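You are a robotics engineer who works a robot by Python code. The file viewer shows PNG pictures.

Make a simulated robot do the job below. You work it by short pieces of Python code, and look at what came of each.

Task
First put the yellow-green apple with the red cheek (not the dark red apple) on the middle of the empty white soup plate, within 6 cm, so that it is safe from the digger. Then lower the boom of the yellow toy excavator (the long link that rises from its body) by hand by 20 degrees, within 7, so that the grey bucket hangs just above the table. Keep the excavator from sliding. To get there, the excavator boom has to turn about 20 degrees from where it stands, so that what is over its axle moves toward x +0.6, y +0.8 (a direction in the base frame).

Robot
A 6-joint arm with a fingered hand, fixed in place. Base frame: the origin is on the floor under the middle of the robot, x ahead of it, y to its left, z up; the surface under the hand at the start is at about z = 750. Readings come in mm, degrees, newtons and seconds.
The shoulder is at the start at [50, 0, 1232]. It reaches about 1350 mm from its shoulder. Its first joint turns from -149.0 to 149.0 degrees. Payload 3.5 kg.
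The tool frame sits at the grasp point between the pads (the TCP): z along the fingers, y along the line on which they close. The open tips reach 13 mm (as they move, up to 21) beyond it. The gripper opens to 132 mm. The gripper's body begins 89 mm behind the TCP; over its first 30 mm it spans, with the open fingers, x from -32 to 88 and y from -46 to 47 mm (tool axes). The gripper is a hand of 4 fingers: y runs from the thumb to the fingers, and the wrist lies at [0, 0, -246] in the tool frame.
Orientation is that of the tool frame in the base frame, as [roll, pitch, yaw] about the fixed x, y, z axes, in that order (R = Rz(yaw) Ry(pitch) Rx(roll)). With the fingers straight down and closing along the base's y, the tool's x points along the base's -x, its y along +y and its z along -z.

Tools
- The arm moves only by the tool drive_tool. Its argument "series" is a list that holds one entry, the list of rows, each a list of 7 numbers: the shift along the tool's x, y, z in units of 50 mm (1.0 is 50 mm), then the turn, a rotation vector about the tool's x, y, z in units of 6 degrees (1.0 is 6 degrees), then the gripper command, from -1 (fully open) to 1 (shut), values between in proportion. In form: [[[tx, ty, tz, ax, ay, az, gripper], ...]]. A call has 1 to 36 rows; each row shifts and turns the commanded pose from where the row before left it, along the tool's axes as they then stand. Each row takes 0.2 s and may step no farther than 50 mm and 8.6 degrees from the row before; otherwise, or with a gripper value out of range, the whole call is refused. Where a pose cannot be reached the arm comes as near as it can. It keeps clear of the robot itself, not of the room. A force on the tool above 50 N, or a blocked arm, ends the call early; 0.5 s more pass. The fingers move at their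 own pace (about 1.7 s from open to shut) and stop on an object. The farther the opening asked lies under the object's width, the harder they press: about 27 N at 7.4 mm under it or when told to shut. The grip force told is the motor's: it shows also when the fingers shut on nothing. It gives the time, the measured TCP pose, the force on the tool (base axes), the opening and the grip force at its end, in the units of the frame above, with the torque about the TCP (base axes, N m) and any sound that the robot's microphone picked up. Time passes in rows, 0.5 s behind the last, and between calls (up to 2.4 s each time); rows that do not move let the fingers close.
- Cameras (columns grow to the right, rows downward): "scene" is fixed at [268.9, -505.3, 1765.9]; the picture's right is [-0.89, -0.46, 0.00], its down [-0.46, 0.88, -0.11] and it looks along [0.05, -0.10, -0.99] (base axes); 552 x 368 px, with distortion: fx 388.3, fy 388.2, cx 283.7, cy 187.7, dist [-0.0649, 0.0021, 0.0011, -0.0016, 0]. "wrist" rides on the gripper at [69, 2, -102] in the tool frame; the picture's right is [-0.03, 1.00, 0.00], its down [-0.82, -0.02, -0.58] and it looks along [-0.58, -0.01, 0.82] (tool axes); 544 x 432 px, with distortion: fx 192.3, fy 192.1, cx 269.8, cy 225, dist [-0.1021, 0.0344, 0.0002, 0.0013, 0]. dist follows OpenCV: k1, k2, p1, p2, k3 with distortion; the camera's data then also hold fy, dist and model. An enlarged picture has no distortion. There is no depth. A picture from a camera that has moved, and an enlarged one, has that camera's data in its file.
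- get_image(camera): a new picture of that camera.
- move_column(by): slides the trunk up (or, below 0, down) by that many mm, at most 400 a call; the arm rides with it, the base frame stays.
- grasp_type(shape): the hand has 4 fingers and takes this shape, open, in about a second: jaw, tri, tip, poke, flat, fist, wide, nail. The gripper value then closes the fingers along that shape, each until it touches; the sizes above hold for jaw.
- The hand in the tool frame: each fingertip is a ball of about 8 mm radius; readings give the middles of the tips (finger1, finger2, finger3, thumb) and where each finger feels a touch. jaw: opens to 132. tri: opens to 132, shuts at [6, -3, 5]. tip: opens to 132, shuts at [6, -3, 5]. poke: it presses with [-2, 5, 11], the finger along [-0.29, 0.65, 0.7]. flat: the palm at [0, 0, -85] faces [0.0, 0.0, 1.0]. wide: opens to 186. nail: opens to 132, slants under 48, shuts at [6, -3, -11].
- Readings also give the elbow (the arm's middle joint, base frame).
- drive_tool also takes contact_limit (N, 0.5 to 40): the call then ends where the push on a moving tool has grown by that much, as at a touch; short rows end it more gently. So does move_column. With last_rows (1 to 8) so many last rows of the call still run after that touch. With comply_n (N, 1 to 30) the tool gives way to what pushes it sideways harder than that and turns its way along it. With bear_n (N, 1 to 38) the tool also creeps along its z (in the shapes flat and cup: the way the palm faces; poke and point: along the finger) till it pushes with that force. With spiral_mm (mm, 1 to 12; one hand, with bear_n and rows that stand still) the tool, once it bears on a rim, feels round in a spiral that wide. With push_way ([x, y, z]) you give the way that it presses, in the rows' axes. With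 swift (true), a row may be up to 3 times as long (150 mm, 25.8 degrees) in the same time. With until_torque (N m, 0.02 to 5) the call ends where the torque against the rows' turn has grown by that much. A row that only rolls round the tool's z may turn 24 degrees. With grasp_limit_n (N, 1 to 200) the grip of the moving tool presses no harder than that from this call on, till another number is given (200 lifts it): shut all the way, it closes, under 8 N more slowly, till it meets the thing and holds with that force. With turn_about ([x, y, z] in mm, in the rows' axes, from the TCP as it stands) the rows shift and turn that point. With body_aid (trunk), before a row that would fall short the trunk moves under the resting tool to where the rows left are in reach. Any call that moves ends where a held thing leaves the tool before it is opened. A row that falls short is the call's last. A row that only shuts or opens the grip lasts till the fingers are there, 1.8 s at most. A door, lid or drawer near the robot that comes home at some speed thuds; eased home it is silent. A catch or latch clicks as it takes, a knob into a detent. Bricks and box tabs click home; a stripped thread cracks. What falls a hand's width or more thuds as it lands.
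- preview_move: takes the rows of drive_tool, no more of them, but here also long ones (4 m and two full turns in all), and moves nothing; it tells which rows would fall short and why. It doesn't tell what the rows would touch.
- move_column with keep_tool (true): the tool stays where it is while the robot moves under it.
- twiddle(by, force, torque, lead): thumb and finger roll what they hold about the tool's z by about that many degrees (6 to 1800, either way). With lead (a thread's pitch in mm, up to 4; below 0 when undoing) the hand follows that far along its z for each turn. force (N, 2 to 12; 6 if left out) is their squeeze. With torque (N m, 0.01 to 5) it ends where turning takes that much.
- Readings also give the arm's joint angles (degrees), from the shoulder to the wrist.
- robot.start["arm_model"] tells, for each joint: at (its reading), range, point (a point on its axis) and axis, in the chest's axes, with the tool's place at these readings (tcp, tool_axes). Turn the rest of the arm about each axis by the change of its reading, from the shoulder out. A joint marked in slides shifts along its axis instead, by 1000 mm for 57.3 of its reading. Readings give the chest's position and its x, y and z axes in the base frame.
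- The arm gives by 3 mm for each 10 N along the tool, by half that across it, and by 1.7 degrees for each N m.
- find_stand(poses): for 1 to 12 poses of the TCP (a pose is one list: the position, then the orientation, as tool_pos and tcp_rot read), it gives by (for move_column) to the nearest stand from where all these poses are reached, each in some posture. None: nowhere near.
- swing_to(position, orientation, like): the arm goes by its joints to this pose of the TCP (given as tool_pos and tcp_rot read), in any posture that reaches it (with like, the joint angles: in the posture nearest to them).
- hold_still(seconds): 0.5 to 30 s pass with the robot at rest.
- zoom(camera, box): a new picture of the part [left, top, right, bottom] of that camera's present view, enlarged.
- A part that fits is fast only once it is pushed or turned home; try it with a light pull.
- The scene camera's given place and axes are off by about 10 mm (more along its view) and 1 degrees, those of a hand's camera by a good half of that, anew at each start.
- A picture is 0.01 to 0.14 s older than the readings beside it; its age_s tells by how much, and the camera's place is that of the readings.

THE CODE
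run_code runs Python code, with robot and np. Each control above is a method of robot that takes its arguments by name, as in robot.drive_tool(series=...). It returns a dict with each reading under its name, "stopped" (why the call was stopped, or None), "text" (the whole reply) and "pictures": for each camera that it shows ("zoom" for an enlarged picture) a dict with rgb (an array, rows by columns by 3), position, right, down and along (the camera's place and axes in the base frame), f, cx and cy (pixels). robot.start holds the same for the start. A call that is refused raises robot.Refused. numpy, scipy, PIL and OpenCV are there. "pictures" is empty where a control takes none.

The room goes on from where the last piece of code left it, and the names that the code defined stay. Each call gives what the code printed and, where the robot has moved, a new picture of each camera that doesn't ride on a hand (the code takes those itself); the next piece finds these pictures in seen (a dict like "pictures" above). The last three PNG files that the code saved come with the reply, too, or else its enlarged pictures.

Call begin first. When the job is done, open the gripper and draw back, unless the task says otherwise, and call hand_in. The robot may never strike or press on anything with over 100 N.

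Request:
begin()

```text
The code runs in /workdir/runs/start0.
clock: 0.0
tool_pos: [698.0, -405.2, 985.8]
tcp_rot: [179.9, 0.0, -179.9]
ft_force: [1.3, -0.5, 0.1]
moment: [-0.01, 0.0, 0.0]
finger_gap: 131.7
finger_force: 0.0
shape: jaw
fingertips: [[18.5, 74.0, 4.4], [-18.8, 74.4, 5.1], [-18.0, -73.7, 5.7], [17.8, -74.0, 5.0]]
joint angles: [32.0, 0.0, 7.5, 8.8, 0.0, -90.0, -122.0]
elbow: [614.4, -352.3, 1234.2]
trunk travel left (down, up): [-897.0, 73.0]
chest position: [0.2, -1.4, 1231.6]
chest axes: [[1.0, 0.0002, 0.0], [-0.0002, 1.0, 0.0], [0.0, 0.0, 1.0]]
at 0 s; pictures: scene
```

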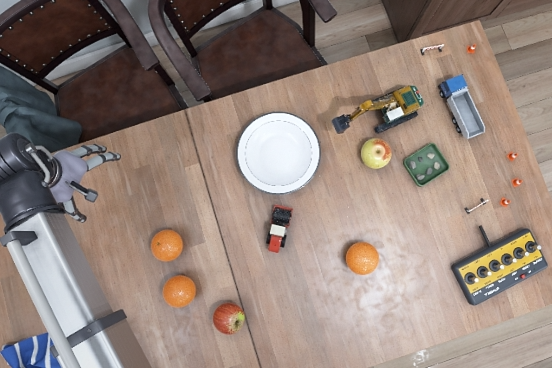

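```python
print({k:v for k,v in robot.start.items() if k not in('pictures',)})
p=robot.start['pictures']['scene']
print({k:v for k,v in p.items() if k!='rgb'})
from PIL import Image
z=robot.zoom(camera='scene',box=[320,70,440,180])
zp=z['pictures']['zoom']
print({k:v for k,v in zp.items() if k!='rgb'}, zp['rgb'].shape)
Image.fromarray(zp['rgb']).save('z1.png')
w=robot.get_image(camera='wrist')
wp=w['pictures']['wrist']
print({k:v for k,v in wp.items() if k!='rgb'})
Image.fromarray(wp['rgb']).save('w1.png')
Image.fromarray(p['rgb']).resize((1104,736),Image.LANCZOS).save('s.png')
```

```text
{'stopped': None, 'text': 'clock: 0.0\ntool_pos: [698.0, -405.2, 985.8]\ntcp_rot: [179.9, 0.0, -179.9]\nft_force: [1.3, -0.5, 0.1]\nmoment: [-0.01, 0.0, 0.0]\nfinger_gap: 131.7\nfinger_force: 0.0\nshape: jaw\nfingertips: [[18.5, 74.0, 4.4], [-18.8, 74.4, 5.1], [-18.0, -73.7, 5.7], [17.8, -74.0, 5.0]]\njoint angles: [32.0, 0.0, 7.5, 8.8, 0.0, -90.0, -122.0]\nelbow: [614.4, -352.3, 1234.2]\ntrunk travel left (down, up): [-897.0, 73.0]\nchest position: [0.2, -1.4, 1231.6]\nchest axes: [[1.0, 0.0002, 0.0], [-0.0002, 1.0, 0.0], [0.0, 0.0, 1.0]]', 'clock': 0.0, 'tool_pos': [698.0, -405.2, 985.8], 'tcp_rot': [179.9, 0.0, -179.9], 'ft_force': [1.3, -0.5, 0.1], 'moment': [-0.01, 0.0, 0.0], 'finger_gap': 131.7, 'finger_force': 0.0, 'shape': 'jaw', 'fingertips': [[18.5, 74.0, 4.4], [-18.8, 74.4, 5.1], [-18.0, -73.7, 5.7], [17.8, -74.0, 5.0]], 'joint angles': [32.0, 0.0, 7.5, 8.8, 0.0, -90.0, -122.0], 'elbow': [614.4, -352.3, 1234.2], 'trunk travel left (down, up)': [-897.0, 73.0], 'chest position': [0.2, -1.4, 1231.6], 'chest axes': [[1.0, 0.0002, 0.0], [-0.0002, 1.0, 0.0], [0.0, 0.0, 1.0]], 'arm_model': {'at': [31.98, 0.0, 7.51, 8.81, 0.0, -90.0, -121.99], 'range': [[-147.0, 147.0], [0.0, 0.0],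 [0.0, 18.0], [0.0, 18.0], [-164.0, 164.0], [-115.0, 115.0], [-172.0, 172.0]], 'point': [[50.0, 0.0, -110.0], [50.0, 0.0, 0.0], [466.5, -260.1, 0.0], [613.9, -352.1, 0.0], [613.9, -352.1, 0.0], [698.7, -405.1, 0.0], [698.7, -405.1, -65.0]], 'axis': [[0.0, 0.0, -1.0], [0.0, 0.0, 0.0], [0.8482, -0.5297, 0.0], [0.8482, -0.5297, 0.0], [0.8482, -0.5297, 0.0], [-0.5297, -0.8482, 0.0], [-0.0001, 0.0, -1.0]], 'slides': [False, False, True, True, False, False, False], 'tcp': [698.7, -405.1, -246.4], 'tool_axes': [[-1.0, -0.0002, 0.0001], [-0.0002, 1.0, 0.0], [-0.0001, 0.0, -1.0]]}}
{'position': array([ 268.9, -505.3, 1765.9]), 'right': array([-0.8867, -0.4624,  0.    ]), 'down': array([-0.4595,  0.8812, -0.1112]), 'along': array([ 0.0514, -0.0986, -0.9938]), 'f': 388.3, 'cx': 283.7, 'cy': 187.7, 'fy': 388.2, 'dist': array([-0.0649,  0.0021,  0.0011, -0.0016,  0.    ]), 'model': 'radial', 'age_s': 0.047}
{'position': array([ 268.9, -505.3, 1765.9]), 'right': array([-0.8867, -0.4624,  0.    ]), 'down': array([-0.4595,  0.8812, -0.1112]), 'along': array([ 0.0514, -0.0986, -0.9938]), 'f': 1286.0, 'cx': -48.4, 'cy': 397.9, 'age_s': 0.047} (372, 552, 3)
{'position': array([ 629.5, -403.5, 1086.6]), 'right': array([2.440e-02, 9.997e-01, 1.000e-04]), 'down': array([ 0.8163, -0.02  ,  0.5773]), 'along': array([ 0.5772, -0.014 , -0.8166]), 'f': 192.3, 'cx': 269.8, 'cy': 225.0, 'fy': 192.1, 'dist': array([-0.1021,  0.0344,  0.0002,  0.0013,  0.    ]), 'model': 'radial', 'age_s': 0.032}
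at 0 s; pictures: z1.png, w1.png, s.png
```

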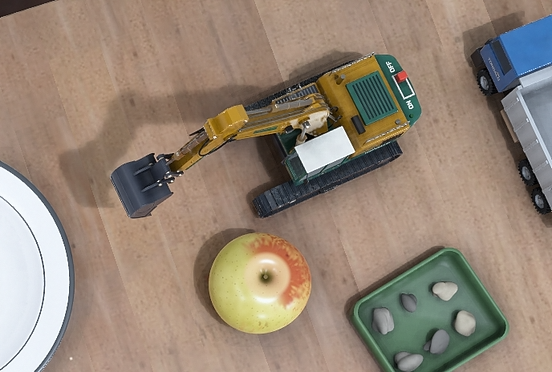

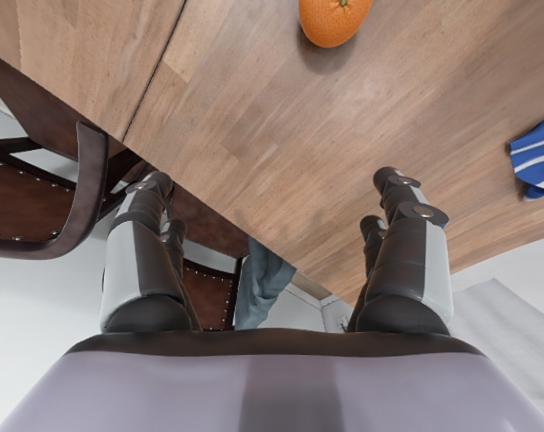

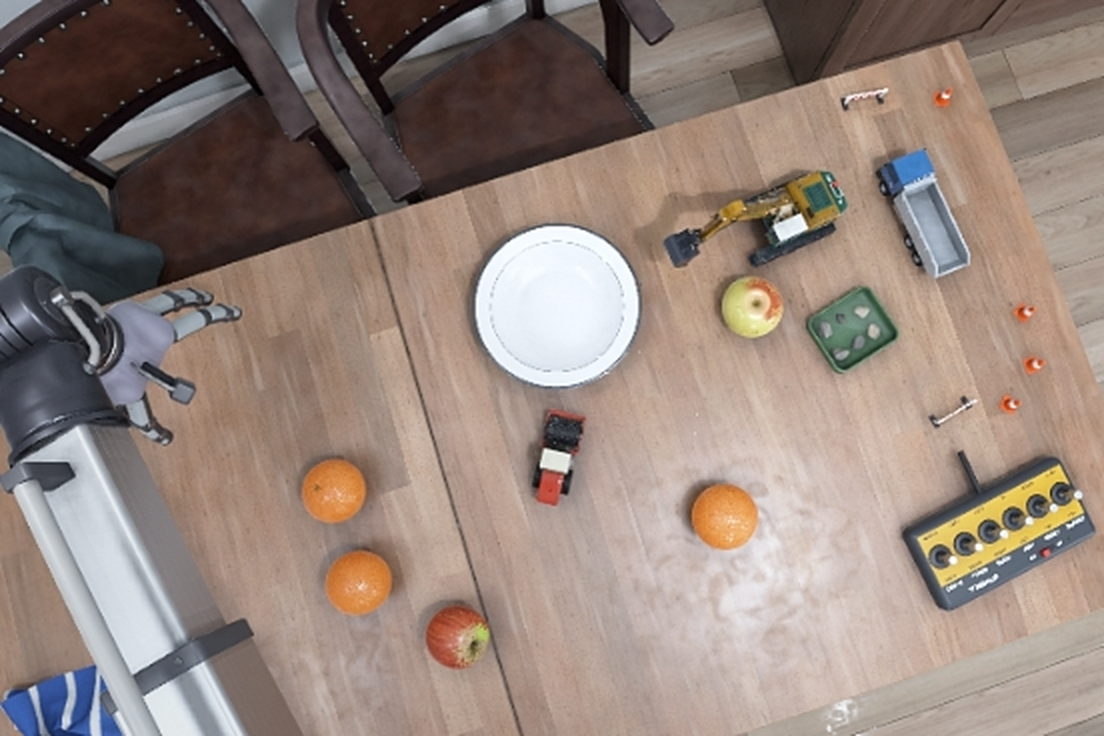

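```python
import cv2
from scipy.spatial.transform import Rotation as Rot
def ray(p,u,v):
    if 'dist' in p and p['dist'] is not None:
        K=np.array([[p['f'],0,p['cx']],[0,p.get('fy',p['f']),p['cy']],[0,0,1]])
        x,y=cv2.undistortPointsIter(np.array([[[u,v]]],float),K,np.array(p['dist'],float),None,None,(3,100,1e-9))[0,0]
    else:
        x=(u-p['cx'])/p['f'];y=(v-p['cy'])/p.get('fy',p['f'])
    d=x*np.array(p['right'])+y*np.array(p['down'])+np.array(p['along'])
    return np.array(p['position'],float),d/np.linalg.norm(d)
def onz(p,u,v,z):
    o,d=ray(p,u,v); return o+d*(z-o[2])/d[2]
def proj(p,X):
    X=np.atleast_2d(np.array(X,float))-p['position']
    c=np.stack([X@p['right'],X@p['down'],X@p['along']],1)
    K=np.array([[p['f'],0,p['cx']],[0,p.get('fy',p['f']),p['cy']],[0,0,1]])
    d=np.array(p['dist'],float) if 'dist' in p else np.zeros(5)
    return cv2.projectPoints(c,np.zeros(3),np.zeros(3),K,d)[0][:,0]
def tri(obs):
    A=np.zeros((3,3));b=np.zeros(3);rs=[]
    for p,u,v in obs:
        o,d=ray(p,u,v);M=np.eye(3)-np.outer(d,d);A+=M;b+=M@o;rs.append((o,M))
    X=np.linalg.solve(A,b)
    return X,[round(float(np.linalg.norm(M@(X-o))),1) for o,M in rs]
np.set_printoptions(precision=1,suppress=True)
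S0=robot.start['pictures']['scene']; Z0=zp
for n,(u,v,z) in dict(plate=(278.5,152.5,780),apple=(376,153.5,790),bucket=(341,124,800),body=(408,98,820),tractor=(279,229,780),tray=(426,164,760),truck=(461,105,790),orange=(362,258,790),edge1=(188,108,750),edge2=(480,20,750)).items():
    print(n,onz(S0,u,v,z))
print(onz(Z0,208,283,790),onz(Z0,312,283,790),onz(Z0,260,232,790),onz(Z0,260,334,790))
print(onz(Z0,256,208,765),onz(Z0,400,150,765))
z=robot.zoom(camera='scene',box=[325,75,430,145]);Z1=z['pictures']['zoom']
Image.fromarray(Z1['rgb']).resize((1104,736),Image.LANCZOS).save('z1.png')
print(Z1['rgb'].shape)
```

```text
plate [ 374.1 -678.1  780. ]
apple [ 150.  -790.2  790. ]
bucket [ 264.6 -814.6  800. ]
body [ 143.3 -949.8  820. ]
tractor [ 281.9 -504.5  780. ]
tray [  15.4 -836.   760. ]
truck [    5.4 -1014.2   790. ]
orange [  64.9 -536.1  790. ]
edge1 [ 652.1 -679.2  750. ]
edge2 [   45.8 -1296.    750. ]
[ 185.2 -772.6  790. ] [ 114.1 -809.7  790. ] [ 167.3 -827.3  790. ] [ 132.2 -755.4  790. ]
[ 176.1 -851.6  765. ] [  94.7 -947.6  765. ]
(372, 552, 3)
at 0 s; pictures: z1.png
```

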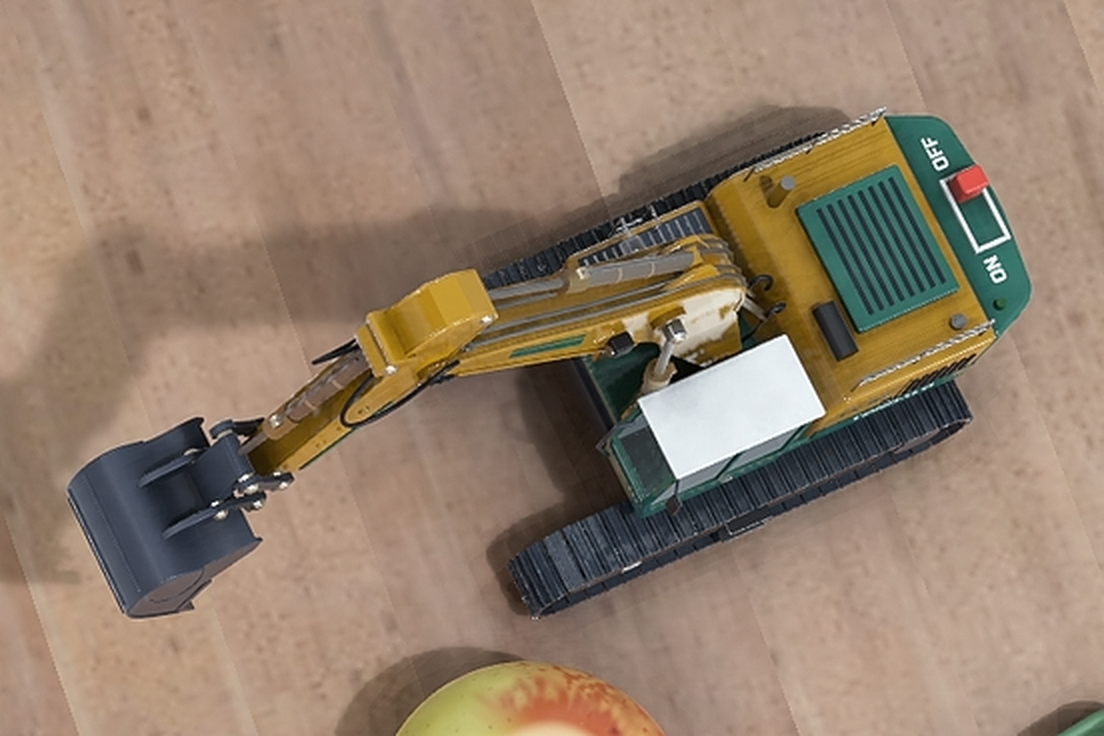

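```python
last=robot.start
G=-1.0
def Rof(rpy): return Rot.from_euler('xyz',rpy,degrees=True)
def rows_to(p0,R0,p1,R1,g,step=40,astep=7,nmin=1):
    p0=np.array(p0,float);p1=np.array(p1,float)
    rv=(R0.inv()*R1).as_rotvec()
    n=max(nmin,int(np.ceil(np.linalg.norm(p1-p0)/step)),int(np.ceil(np.degrees(np.linalg.norm(rv))/astep)))
    rows=[];R=R0
    for i in range(n):
        t=R.inv().apply((p1-p0)/n)/50
        rows.append([*map(float,t),*map(float,np.degrees(rv/n)/6),float(g)])
        R=R*Rot.from_rotvec(rv/n)
    return rows
def show(r):
    print({k:r.get(k) for k in ('clock','stopped','tool_pos','tcp_rot','ft_force','moment','finger_gap','finger_force','joint angles','trunk travel left (down, up)')})
def go(p=None,rpy=None,g=None,step=40,astep=7,preview=False,extra=0,full=False,**kw):
    global last,G
    if g is None: g=G
    p0=last['tool_pos'];R0=Rof(last['tcp_rot'])
    if p is None:p=p0
    R1=R0 if rpy is None else (rpy if isinstance(rpy,Rot) else Rof(rpy))
    rows=rows_to(p0,R0,p,R1,g,step,astep)+[[0,0,0,0,0,0,float(g)]]*extra
    if preview:
        print(robot.preview_move(series=[rows])['text']);return
    G=g
    last=robot.drive_tool(series=[rows],**kw)
    if full: print(last['text'])
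    else: show(last)
    return last
def col(by,**kw):
    global last
    last=robot.move_column(by=by,**kw);show(last);return last
def wrist(name=None,scale=2):
    p=robot.get_image(camera='wrist')['pictures']['wrist']
    if name: Image.fromarray(p['rgb']).resize((544*scale,432*scale),Image.LANCZOS).save(name)
    return p
def zoom(cam,box,name=None,scale=2):
    p=robot.zoom(camera=cam,box=box)['pictures']['zoom']
    h,w=p['rgb'].shape[:2]
    if name: Image.fromarray(p['rgb']).resize((w*scale,h*scale),Image.LANCZOS).save(name)
    return p
col(60)
go([200,-650,1045],[180,0,143],preview=True)
go([200,-650,945],[180,0,143],preview=True)
```

```text
{'clock': 1.1, 'stopped': None, 'tool_pos': [698.8, -404.6, 1046.3], 'tcp_rot': [179.9, 0.0, -179.9], 'ft_force': [0.7, 0.2, 0.0], 'moment': [0.0, 0.0, 0.02], 'finger_gap': 131.7, 'finger_force': 0.1, 'joint angles': [32.0, 0.0, 7.5, 8.8, 0.0, -90.0, -122.0], 'trunk travel left (down, up)': [-957.0, 13.0]}
every row is in reach
fingertips at the last pose, as now bent (base frame): [[230.0, -580.0, 1039.0], [259.0, -602.0, 1039.0], [169.0, -720.0, 1040.0], [141.0, -698.0, 1040.0]]
would fall short: row 1, 2, 3, 4, 5, 6, 7, 8, 9, 10, 11, 12, 13, 14, 15 (row 1: the arm can't take that pose from this posture; short by 29.0 mm and 2.0 degrees; the last pose is in reach with the trunk moved by -100.0 mm; with body_aid the robot looks for a place from which the rows are in reach)
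fingertips at the last pose, as now bent (base frame): [[230.0, -580.0, 940.0], [259.0, -602.0, 940.0], [169.0, -720.0, 940.0], [141.0, -698.0, 940.0]]
at 1 s; pictures: scene
```

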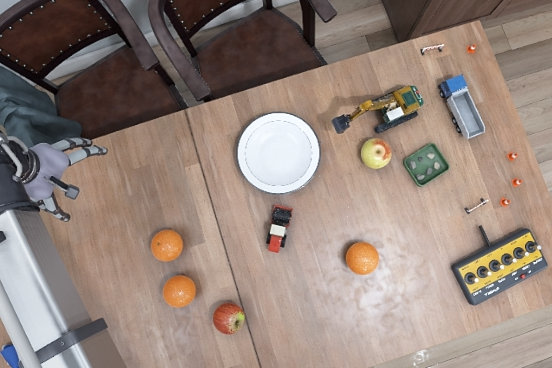

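```python
go([374,-678,1046],[180,0,143])
Wa=wrist('wa.png')
go([150,-791,1046],[180,0,143])
Wb=wrist('wb.png')
```

```text
{'clock': 3.7, 'stopped': None, 'tool_pos': [373.5, -678.0, 1045.7], 'tcp_rot': [-179.7, 0.0, 143.1], 'ft_force': [-0.5, 0.0, -0.7], 'moment': [-0.03, 0.0, 0.03], 'finger_gap': 131.7, 'finger_force': 0.1, 'joint angles': [64.5, 0.0, 7.2, 8.4, -0.2, -90.0, -117.6], 'trunk travel left (down, up)': [-957.0, 13.0]}
{'clock': 5.6, 'stopped': None, 'tool_pos': [149.0, -792.5, 1045.6], 'tcp_rot': [179.8, 0.1, 143.2], 'ft_force': [0.1, 0.6, -0.5], 'moment': [0.01, -0.04, 0.01], 'finger_gap': 131.7, 'finger_force': 0.1, 'joint angles': [83.0, 0.0, 8.6, 9.7, 0.3, -90.1, -136.1], 'trunk travel left (down, up)': [-957.0, 13.0]}
at 6 s; pictures: scene, wa.png, wb.png
```

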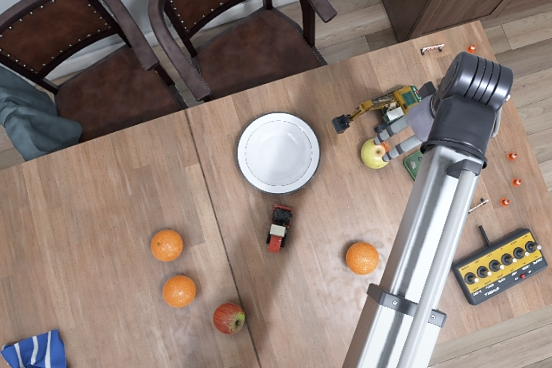

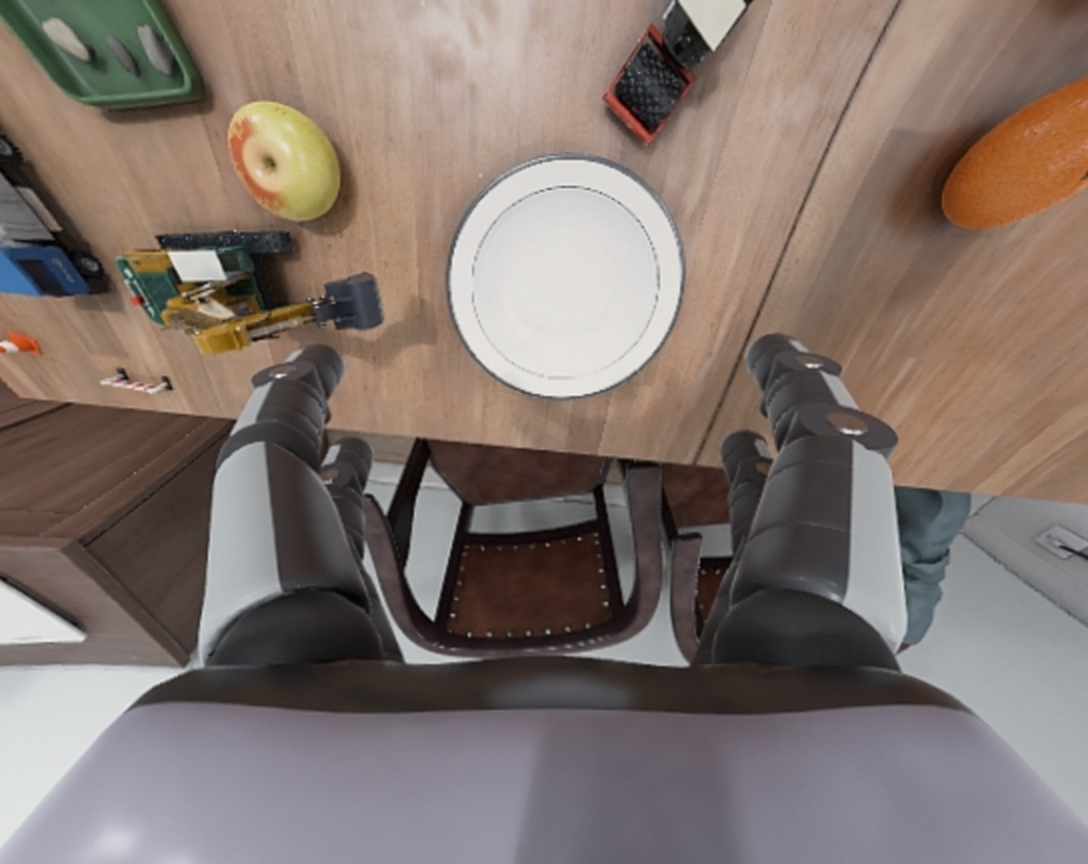

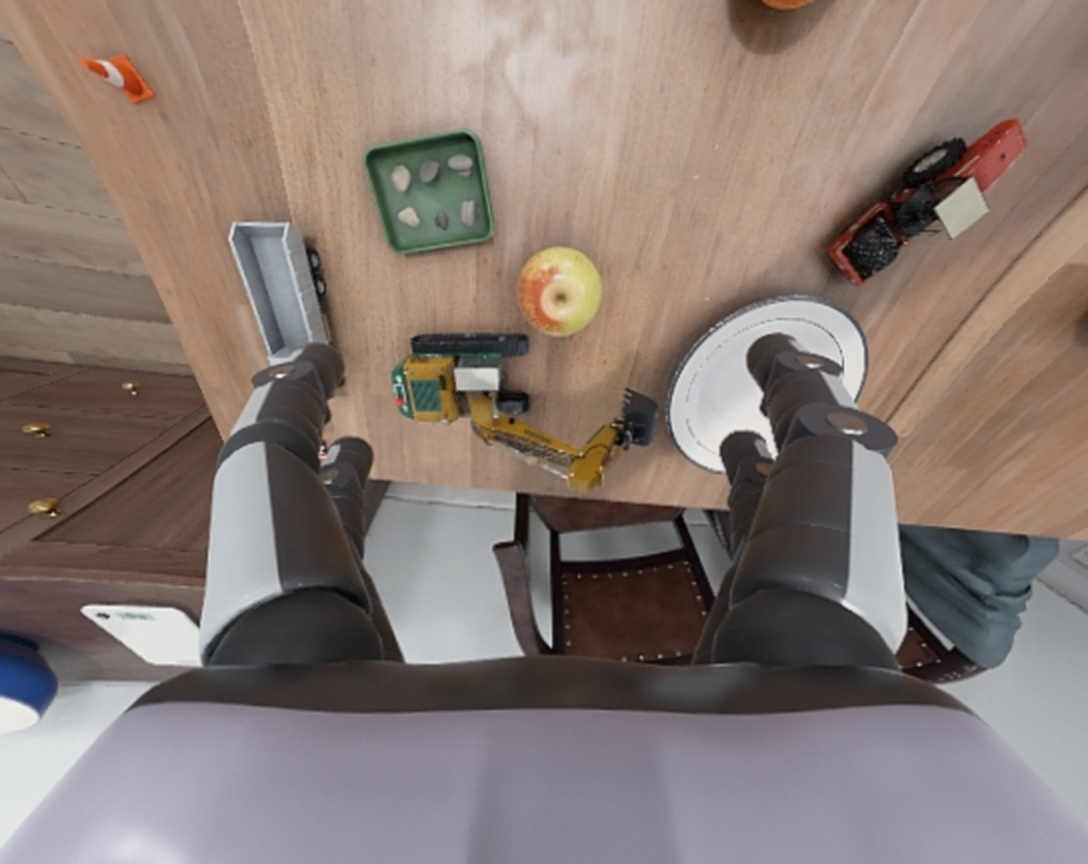

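```python
def h(u,v,s=2): return ((u+.5)/s-.5,(v+.5)/s-.5)
print('apple stem',tri([(Wa,*h(268,162)),(Wb,*h(561,298))]))
print('apple stem +scene',tri([(Wa,*h(268,162)),(Wb,*h(561,298)),(Z0,265,276)]))
print('apple c',tri([(Wa,*h(284,160)),(Wb,*h(560,291))]))
print('boom top',tri([(Wa,*h(222,338)),(Wb,*h(585,478))]),tri([(Wb,*h(585,478)),(Z1,*h(455,300))]))
print('cab',tri([(Wa,*h(198,265)),(Wb,*h(477,378))]),tri([(Wb,*h(477,378)),(Z1,*h(732,405))]))
print('tray corner',tri([(Wa,*h(203,98)),(Wb,*h(493,238))]))
for z in (775,785):
  P=np.array([onz(Wa,*h(u,v),z) for u,v in [(447,275),(686,270),(567,153),(563,399)]]);print(P,P.mean(0))
print('track',onz(Wb,*h(527,335),765),onz(Wb,*h(413,335),765))
Zb=zoom('wrist',[180,110,350,250],'zb.png')
```

```text
apple stem (array([ 171.8, -785.1,  801.8]), [0.2, 0.2])
apple stem +scene (array([ 164.6, -787.1,  806.6]), [8.9, 6.6, 14.7])
apple c (array([ 170.6, -783.6,  780.5]), [1.0, 1.0])
boom top (array([ 254.4, -832.3,  931.8]), [0.9, 0.9]) (array([ 233.5, -826.9,  963.1]), [5.5, 5.5])
cab (array([ 177.3, -887. ,  819.9]), [0.2, 0.2]) (array([ 163. , -868.3,  878.8]), [5.5, 5.5])
tray corner (array([  99.9, -806.7,  755.4]), [0.4, 0.4])
[[ 317.6 -745.5  775. ]
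 [ 449.1 -571.   775. ]
 [ 311.1 -604.4  775. ]
 [ 486.5 -738.8  775. ]] [ 391.1 -664.9  775. ]
[[ 317.6 -742.6  785. ]
 [ 445.6 -572.8  785. ]
 [ 311.3 -605.3  785. ]
 [ 482.1 -736.   785. ]] [ 389.2 -664.2  785. ]
track [ 188.3 -838.1  765. ] [ 114.8 -928.5  765. ]
at 6 s; pictures: zb.png
```

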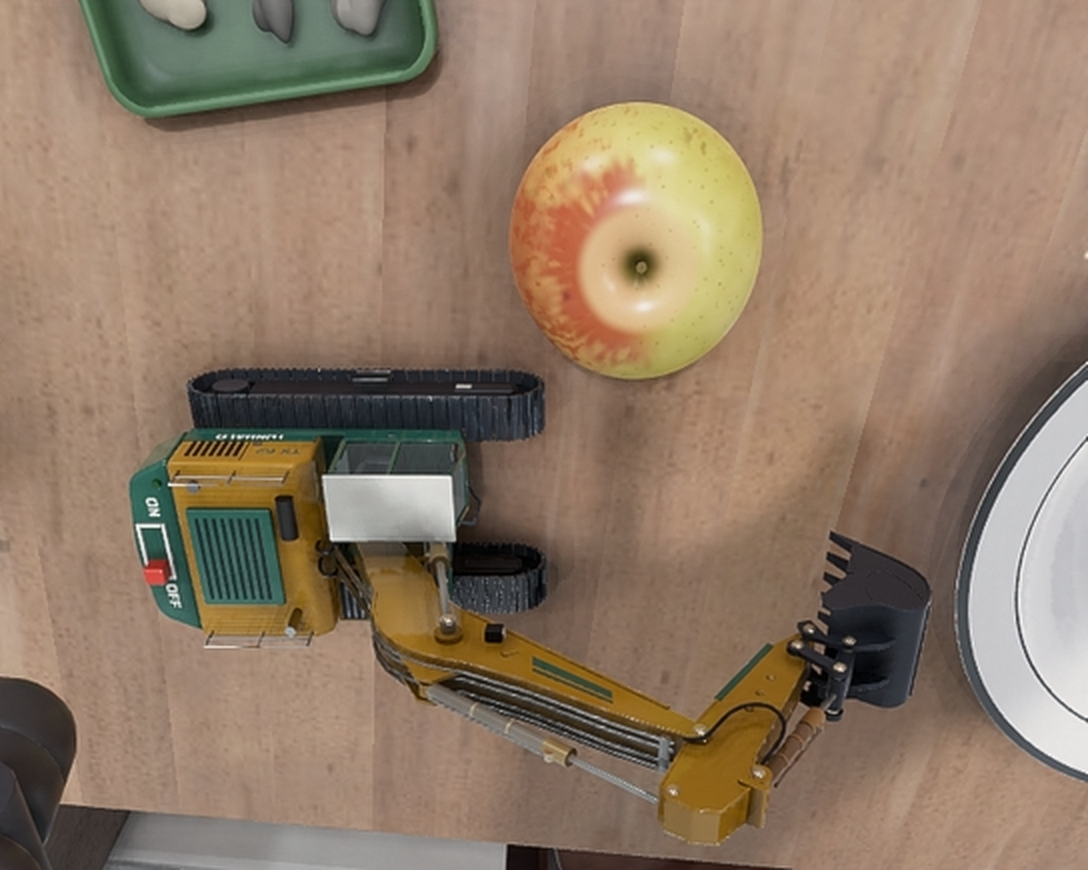

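```python
views=[Wa,Wb]
for p,yaw in [([170,-785,1046],98),([220,-760,1046],53),([260,-800,1046],8),([280,-860,1046],-37),([200,-860,1046],8),([150,-850,1046],53),([120,-800,1046],98),([110,-740,1046],143)]:
    go(p,[180,0,yaw],extra=1)
    views.append(wrist())
im=np.vstack([np.hstack([v['rgb'] for v in views[2:6]]),np.hstack([v['rgb'] for v in views[6:10]])])
Image.fromarray(im).save('views.png')
```

```text
{'clock': 7.3, 'stopped': None, 'tool_pos': [170.1, -783.0, 1045.7], 'tcp_rot': [-179.9, 0.0, 97.4], 'ft_force': [0.6, -0.8, -0.2], 'moment': [0.02, 0.02, 0.01], 'finger_gap': 131.7, 'finger_force': 0.2, 'joint angles': [81.3, 0.0, 8.4, 9.5, -0.1, -89.9, -88.7], 'trunk travel left (down, up)': [-957.0, 13.0]}
{'clock': 9.2, 'stopped': None, 'tool_pos': [220.3, -760.3, 1044.8], 'tcp_rot': [-180.0, 0.0, 53.2], 'ft_force': [0.0, 0.2, 0.4], 'moment': [0.01, -0.01, 0.03], 'finger_gap': 131.7, 'finger_force': 0.2, 'joint angles': [77.3, 0.0, 8.0, 9.1, 0.0, -90.0, -40.7], 'trunk travel left (down, up)': [-957.0, 13.0]}
{'clock': 11.2, 'stopped': None, 'tool_pos': [260.6, -799.3, 1045.0], 'tcp_rot': [179.8, 0.0, 8.0], 'ft_force': [-0.1, 0.5, 0.0], 'moment': [0.0, -0.01, -0.02], 'finger_gap': 131.7, 'finger_force': 0.2, 'joint angles': [75.2, 0.0, 9.4, 10.4, 0.0, -89.8, 6.8], 'trunk travel left (down, up)': [-957.0, 13.0]}
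{'clock': 12.7, 'stopped': None, 'tool_pos': [275.0, -848.6, 1045.8], 'tcp_rot': [-179.7, 0.0, -27.6], 'ft_force': [-0.6, 0.1, 0.3], 'moment': [0.01, -0.02, 0.01], 'finger_gap': 131.7, 'finger_force': 0.0, 'joint angles': [75.1, 0.0, 10.9, 11.9, 0.1, -90.3, 42.4], 'trunk travel left (down, up)': [-957.0, 13.0]}
{'clock': 14.3, 'stopped': None, 'tool_pos': [200.3, -857.8, 1045.4], 'tcp_rot': [-179.9, 0.1, 8.5], 'ft_force': [0.3, 0.6, 0.9], 'moment': [-0.01, 0.01, 0.01], 'finger_gap': 131.7, 'finger_force': 0.0, 'joint angles': [80.0, 0.0, 10.8, 11.7, -0.1, -90.1, 1.5], 'trunk travel left (down, up)': [-957.0, 13.0]}
{'clock': 16.1, 'stopped': None, 'tool_pos': [149.5, -852.0, 1045.9], 'tcp_rot': [179.7, 0.0, 52.9], 'ft_force': [0.3, -0.9, 0.8], 'moment': [-0.03, 0.0, 0.0], 'finger_gap': 131.7, 'finger_force': 0.1, 'joint angles': [83.3, 0.0, 10.3, 11.2, 0.1, -89.9, -46.2], 'trunk travel left (down, up)': [-957.0, 13.0]}
{'clock': 18.2, 'stopped': None, 'tool_pos': [121.1, -797.7, 1045.8], 'tcp_rot': [-179.5, 0.1, 97.8], 'ft_force': [0.3, 0.8, 0.8], 'moment': [0.01, -0.02, -0.01], 'finger_gap': 131.7, 'finger_force': 0.0, 'joint angles': [84.8, 0.0, 8.8, 9.6, -0.4, -89.9, -92.6], 'trunk travel left (down, up)': [-957.0, 13.0]}
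{'clock': 20.2, 'stopped': None, 'tool_pos': [110.3, -741.2, 1045.3], 'tcp_rot': [179.8, 0.2, 143.3], 'ft_force': [0.4, 0.1, -0.1], 'moment': [0.01, 0.01, -0.02], 'finger_gap': 131.7, 'finger_force': 0.1, 'joint angles': [85.5, 0.0, 7.1, 8.0, 0.4, -90.1, -138.8], 'trunk travel left (down, up)': [-957.0, 13.0]}
at 20 s; pictures: scene
```

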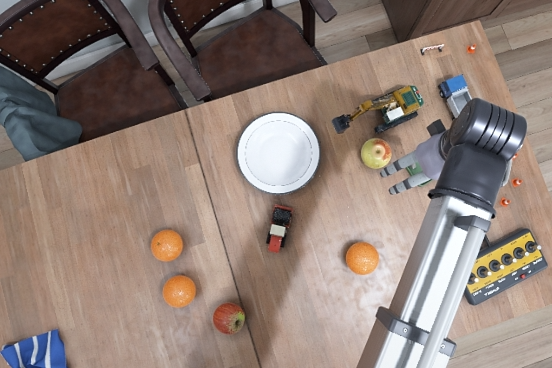

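View /workdir/runs/start0/views.png

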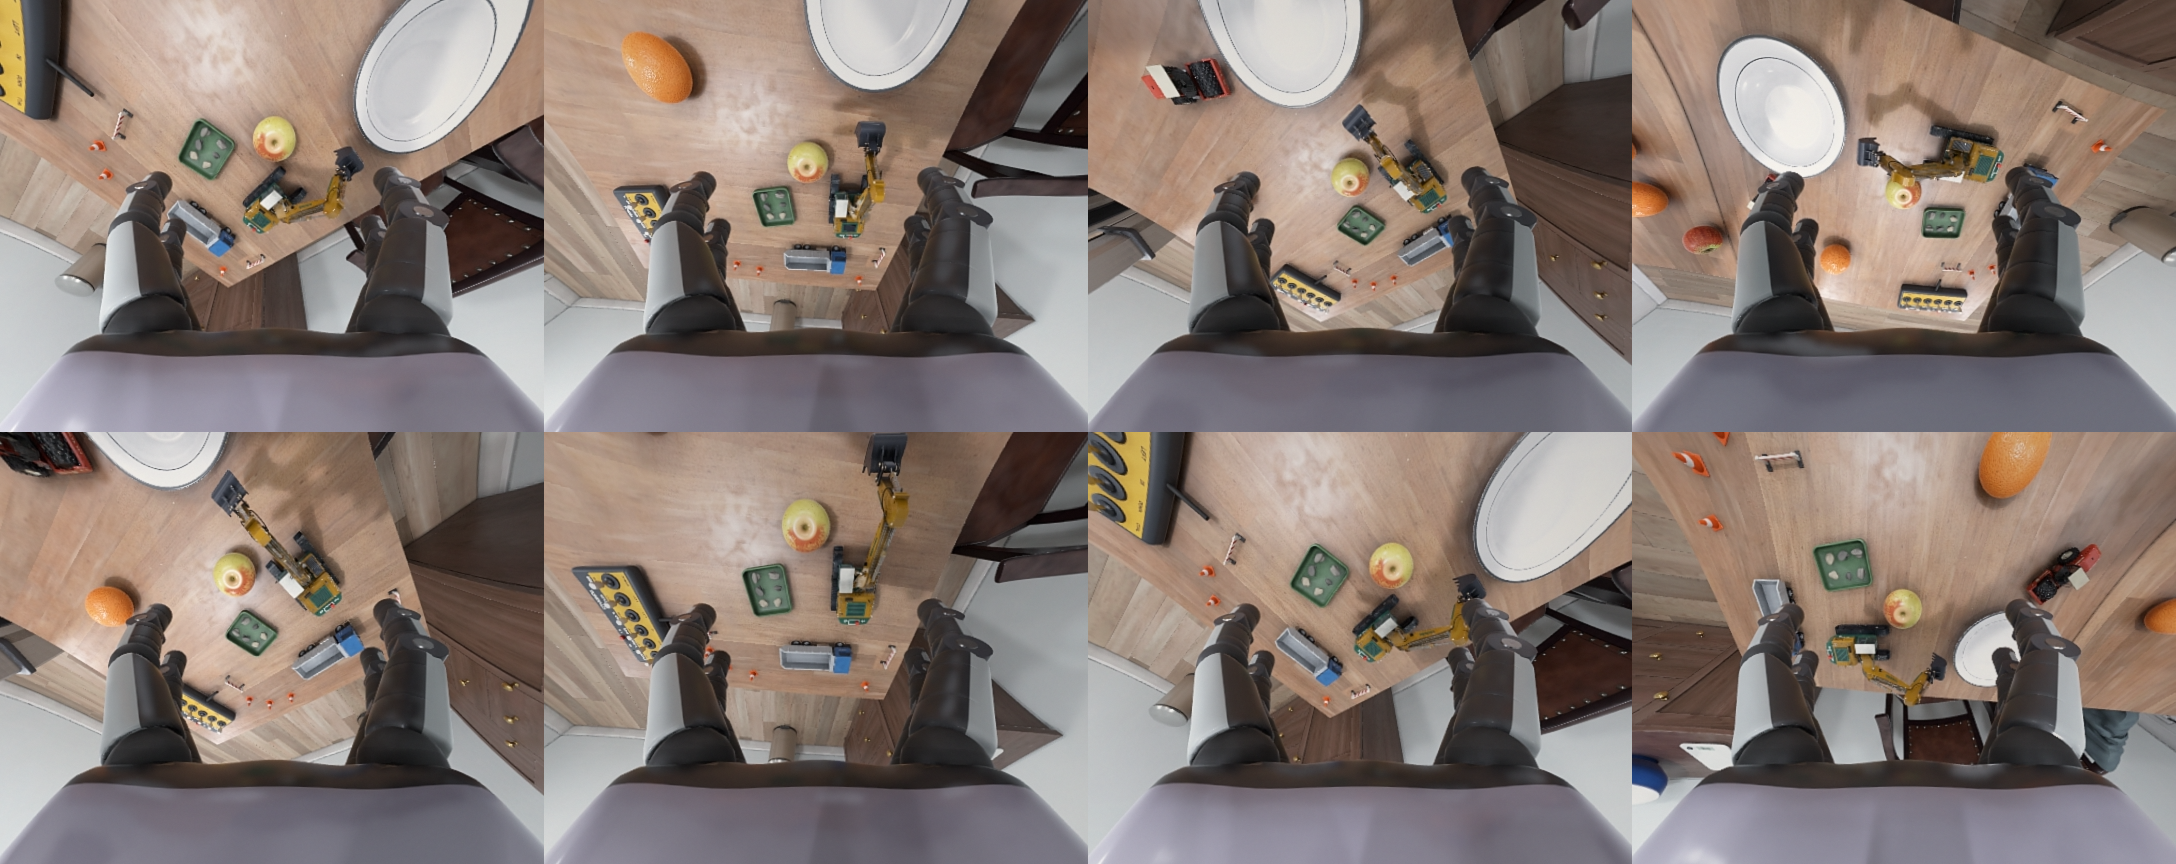

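```python
print(last['text'])
from scipy.optimize import least_squares
# rectify each view onto the table plane for matching
x0,y0,res=-100,-1100,1.0
gx,gy=np.meshgrid(np.arange(700)*res+x0,np.arange(700)*res+y0)
def rect(p,z=750):
    X=np.stack([gx.ravel(),gy.ravel(),np.full(gx.size,z)],1)
    c=(X-p['position'])@np.stack([p['right'],p['down'],p['along']],1)
    uv=proj(p,X).astype(np.float32)
    bad=(c[:,2]<1)|(np.hypot(c[:,0],c[:,1])/np.maximum(c[:,2],1)>1.9)|(uv[:,1]>300)|((uv[:,1]>160)&((np.abs(uv[:,0]-140)<55)|(np.abs(uv[:,0]-405)<55)))|(uv[:,0]<2)|(uv[:,0]>541)|(uv[:,1]<2)
    uv[bad]=-10
    im=cv2.remap(p['rgb'],uv[:,0].reshape(gx.shape),uv[:,1].reshape(gx.shape),cv2.INTER_CUBIC)
    return im,(~bad).reshape(gx.shape)
RC=[rect(v) for v in views]
sift=cv2.SIFT_create(contrastThreshold=0.01)
F=[]
for im,m in RC:
    m2=cv2.erode(m.astype(np.uint8),np.ones((15,15)))
    F.append(sift.detectAndCompute(cv2.cvtColor(im,cv2.COLOR_RGB2GRAY),m2))
pairs=[]
bf=cv2.BFMatcher()
for i in range(len(views)):
  for j in range(i+1,len(views)):
    ms=bf.knnMatch(F[i][1],F[j][1],k=2);n=0
    for a,b in ms:
        if a.distance<0.75*b.distance:
            pa=np.array(F[i][0][a.queryIdx].pt);pb=np.array(F[j][0][a.trainIdx].pt)
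            if np.linalg.norm(pa-pb)<30:
                ua=proj(views[i],[pa[0]*res+x0,pa[1]*res+y0,750])[0];ub=proj(views[j],[pb[0]*res+x0,pb[1]*res+y0,750])[0]
                pairs.append((i,j,ua,ub));n+=1
print(len(pairs))
Image.fromarray(np.hstack([RC[1][0],RC[4][0]])).save('rc.png')
```

```text
clock: 20.2
tool_pos: [110.3, -741.2, 1045.3]
tcp_rot: [179.8, 0.2, 143.3]
ft_force: [0.4, 0.1, -0.1]
moment: [0.01, 0.01, -0.02]
finger_gap: 131.7
finger_force: 0.1
shape: jaw
fingertips: [[18.5, 74.0, 4.4], [-18.8, 74.4, 5.1], [-18.0, -73.7, 5.7], [17.8, -74.0, 5.0]]
joint angles: [85.5, 0.0, 7.1, 8.0, 0.4, -90.1, -138.8]
elbow: [101.0, -644.3, 1293.6]
joints allow a turn about the tool's z of: [310.0, -30.0]
trunk travel left (down, up): [-957.0, 13.0]
chest position: [-0.3, -0.7, 1291.9]
chest axes: [[1.0, 0.0, 0.0], [0.0, 1.0, 0.0], [0.0, 0.0, 1.0]]
2343
at 20 s; pictures: rc.png
```

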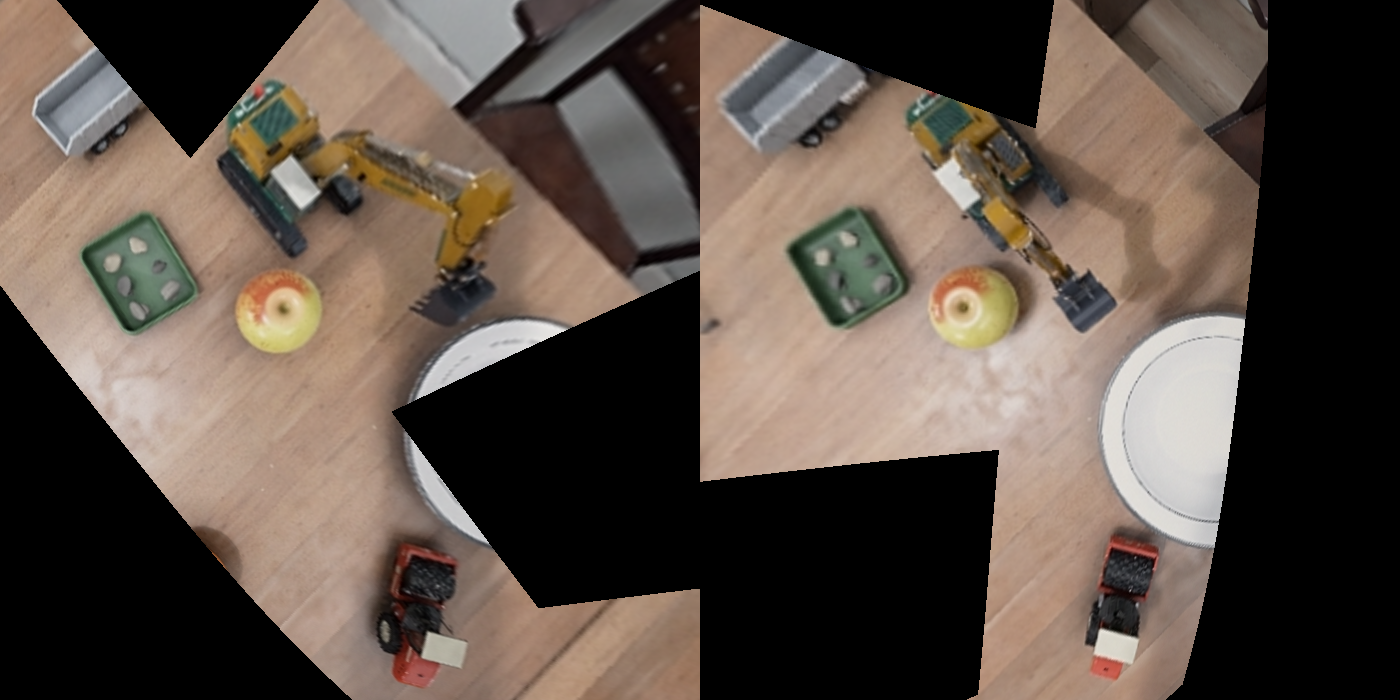

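```python
def corr(p,x=None):
    x=CAL if x is None else x
    M=np.stack([p['right'],p['down'],p['along']],1)
    U,_,Vt=np.linalg.svd(M);M=U@Vt
    M2=M@Rot.from_rotvec(np.radians(x[3:6])).as_matrix()
    q=dict(p);q['position']=np.array(p['position'])+M@x[:3];q['right'],q['down'],q['along']=M2.T
    return q
def camdir(p,u,v):
    o,d=ray(p,u,v);return np.array([d@p['right'],d@p['down'],d@p['along']])
I=np.array([a[0] for a in pairs]);J=np.array([a[1] for a in pairs])
DA=np.array([camdir(views[a[0]],*a[2]) for a in pairs]);DB=np.array([camdir(views[a[1]],*a[3]) for a in pairs])
def geo(x,dv=None):
    V=[corr(v,x) for v in views]
    if dv is not None: V=[corr(v,d) for v,d in zip(V,dv)]
    O=np.array([v['position'] for v in V]);M=np.array([np.stack([v['right'],v['down'],v['along']],1) for v in V])
    a=np.einsum('nij,nj->ni',M[I],DA);b=np.einsum('nij,nj->ni',M[J],DB)
    n=np.cross(a,b);nn=np.linalg.norm(n,axis=1);w=O[J]-O[I]
    e=(w*n).sum(1)/nn
    t=(np.cross(w,b)*n).sum(1)/nn**2
    return e,O[I]+a*t[:,None]
def f(x):
    e,X=geo(x[:6],x[6:].reshape(-1,6))
    return np.r_[e,x[:3]/5,x[3:6]/0.6,(x[6:].reshape(-1,6)/np.array([.3,.3,.3,.05,.05,.05])).ravel()]
s=least_squares(f,np.zeros(6+6*len(views)),loss='soft_l1',f_scale=0.7)
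CAL=s.x[:6];print(np.round(CAL,2).tolist())
e0,X0=geo(np.zeros(6));e,X=geo(CAL);e2,X2=geo(CAL,s.x[6:].reshape(-1,6));print(np.median(abs(e0)),np.median(abs(e)),np.median(abs(e2)))
print(np.round(s.x[6:].reshape(-1,6),2).tolist())
ok=abs(e2)<1
print(np.histogram(X2[ok,2],bins=np.arange(730,800,3)))
V=[corr(v) for v in views]
print('stem',tri([(V[0],*h(268,162)),(V[1],*h(561,298)),(V[2],276,145),(V[3],808-544,166),(V[4],1350-1088,181),(V[6],232,577-432),(V[7],805-544,529-432),(V[8],1393-1088,573-432)]))
print('centre',tri([(V[0],*h(284,160)),(V[1],*h(560,291)),(V[2],274,138),(V[3],808-544,162),(V[4],1351-1088,177),(V[6],235,573-432),(V[7],806-544,525-432),(V[8],1391-1088,566-432),(V[9],1903-1632,609-432)]))
```

```text
[-0.44, 4.17, 3.03, -0.54, 0.03, -0.73]
2.151727804555624 1.0383968369882903 0.3823703127794211
[[-0.7, -0.41, 0.05, 0.4, -0.1, 0.0], [0.04, -0.01, -0.11, 0.08, -0.01, 0.01], [0.39, 0.13, 0.07, 0.01, 0.05, 0.01], [0.01, 0.5, 0.43, -0.04, 0.05, -0.02], [0.09, 0.17, -0.11, 0.01, 0.0, 0.01], [0.06, 0.23, -0.02, -0.08, -0.04, -0.01], [-1.09, -0.4, 0.26, -0.02, 0.0, -0.05], [0.09, -1.57, -0.17, 0.1, -0.0, 0.11], [0.05, -0.56, -0.92, -0.02, 0.21, 0.02], [-0.11, 0.78, 0.11, -0.16, -0.03, -0.03]]
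(array([  6,   4,  19,  28,  99, 354, 443, 143,  95,  97,  99,  61,  29,
        14,  14,  10,   8,   4,   8,  12,  17,  11,  21]), array([730, 733, 736, 739, 742, 745, 748, 751, 754, 757, 760, 763, 766,
       769, 772, 775, 778, 781, 784, 787, 790, 793, 796, 799]))
stem (array([ 177.7, -795. ,  802. ]), [0.7, 3.1, 2.8, 2.6, 1.6, 1.4, 4.4, 5.3])
centre (array([ 177. , -792.9,  775.6]), [2.7, 1.1, 2.2, 1.0, 2.0, 2.9, 0.5, 0.9, 2.1])
at 20 s; pictures: none, as the robot has not moved
```

```python
def plate_fit(items):
    # items: (view, pixel list on outer rim)
    def f(x):
        r=[]
        for v,px in items:
            for u,w in px:
                P=onz(v,u,w,x[2]);r.append(np.hypot(P[0]-x[0],P[1]-x[1])-x[3])
        return r
    s=least_squares(f,[390,-670,780,110]);return s.x,np.round(s.fun,1)
print(plate_fit([(V[0],[h(447,275),h(686,270),h(567,153),h(563,399)]),(V[5],[(1718-1632,75),(1845-1632,130),(1757-1632,36),(1805-1632,177)]),(V[2],[(354,110),(393,153)]),(V[4],[(1297-1088,107)]),(V[1],[h(667,400),h(795,295)])]))
go([177,-793,1045],[180,0,141],g=-0.7,extra=1)
col(-145)
Wc=corr(wrist('wc.png'))
```

```text
(array([ 400.7, -676.8,  781.6,  108.5]), array([-1.1,  1.9, -2.2,  3.1, -1.7, -1. , -2.4,  0.5,  0.8,  0.3,  0.7,
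        0.4,  0.8]))
{'clock': 21.4, 'stopped': None, 'tool_pos': [176.1, -792.8, 1046.7], 'tcp_rot': [179.7, -0.5, 141.1], 'ft_force': [0.4, -0.2, -1.0], 'moment': [-0.03, 0.01, 0.02], 'finger_gap': 109.3, 'finger_force': 0.2, 'joint angles': [80.9, 0.0, 8.9, 9.7, -0.1, -90.4, -132.0], 'trunk travel left (down, up)': [-957.0, 13.0]}
{'clock': 23.6, 'stopped': None, 'tool_pos': [174.8, -792.0, 900.0], 'tcp_rot': [179.7, -0.3, 141.0], 'ft_force': [-0.2, 0.0, -0.1], 'moment': [-0.01, 0.02, 0.04], 'finger_gap': 110.9, 'finger_force': 0.2, 'joint angles': [81.0, 0.0, 8.9, 9.7, -0.1, -90.4, -132.0], 'trunk travel left (down, up)': [-812.0, 158.0]}
at 24 s; pictures: scene, wc.png
```

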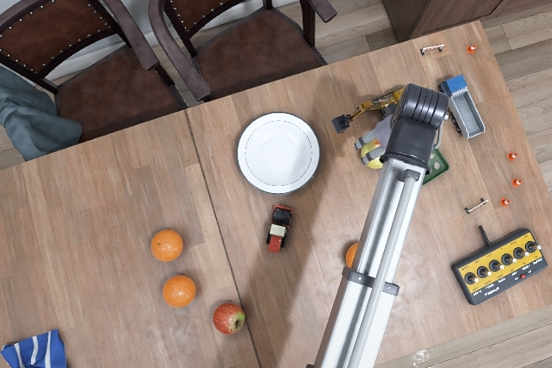

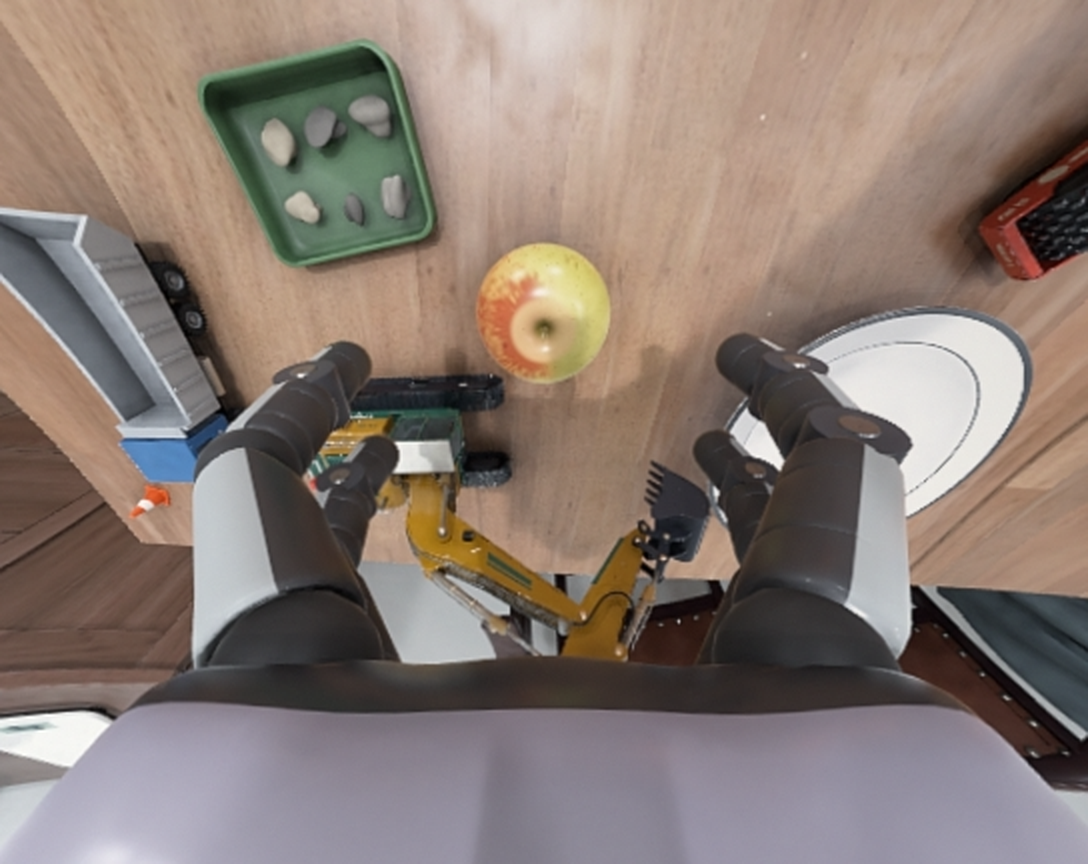

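```python
print('centre',tri([(Wc,*h(543.5,313)),(V[0],*h(284,160)),(V[1],*h(560,291)),(V[2],274,138),(V[3],808-544,162),(V[4],1351-1088,177),(V[6],235,573-432),(V[7],806-544,525-432),(V[8],1391-1088,566-432),(V[9],1903-1632,609-432)]))
print(onz(Wc,*h(543.5,313),778),onz(Wc,*h(477,313),778),onz(Wc,*h(610,313),778))
A=np.array([177,-793,0.]);ea=np.array([np.cos(np.radians(51)),np.sin(np.radians(51)),0]);en=np.array([ea[1],-ea[0],0])
def loc(X): return np.array([(X-A)@ea,(X-A)@en,X[2]])
Zbc=corr(Zb)
for n,o in dict(cabfront=[(Wc,*h(452,440)),(Zbc,*h(455,476)),(V[0],*h(216,250))],tooth=[(Wc,*h(651,461)),(Zbc,*h(830,532))],elbow=[(Wc,*h(583,611)),(Zbc,*h(699,731))],tray=[(Wc,*h(432,232)),(Zbc,*h(430,68))],track=[(Wc,*h(500,377)),(Zbc,*h(540,375))]).items():
    X,e=tri(o);print(n,X,loc(X),e)
Zc=corr(zoom('wrist',[170,180,370,340],'zc.png'))
```

```text
centre (array([ 177. , -792.9,  775.4]), [1.0, 2.8, 1.1, 2.1, 1.0, 2.1, 2.9, 0.5, 1.0, 2.0])
[ 175.9 -791.5  778. ] [ 151.1 -820.9  778. ] [ 200.3 -761.8  778. ]
cabfront [ 189.1 -871.4  821.1] [-53.3  58.7 821.1] [1.5, 0.5, 1.3]
tooth [ 280.4 -791.2  813.2] [ 66.5  79.2 813.2] [0.2, 0.2]
elbow [ 257.8 -836.7  907.9] [ 16.9  90.3 907.9] [0.3, 0.3]
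tray [ 104.  -812.6  765.3] [-61.2 -44.4 765.3] [0.6, 0.6]
track [ 197.3 -847.8  752.7] [-29.8  50.3 752.7] [1.0, 1.0]
at 24 s; pictures: zc.png
```

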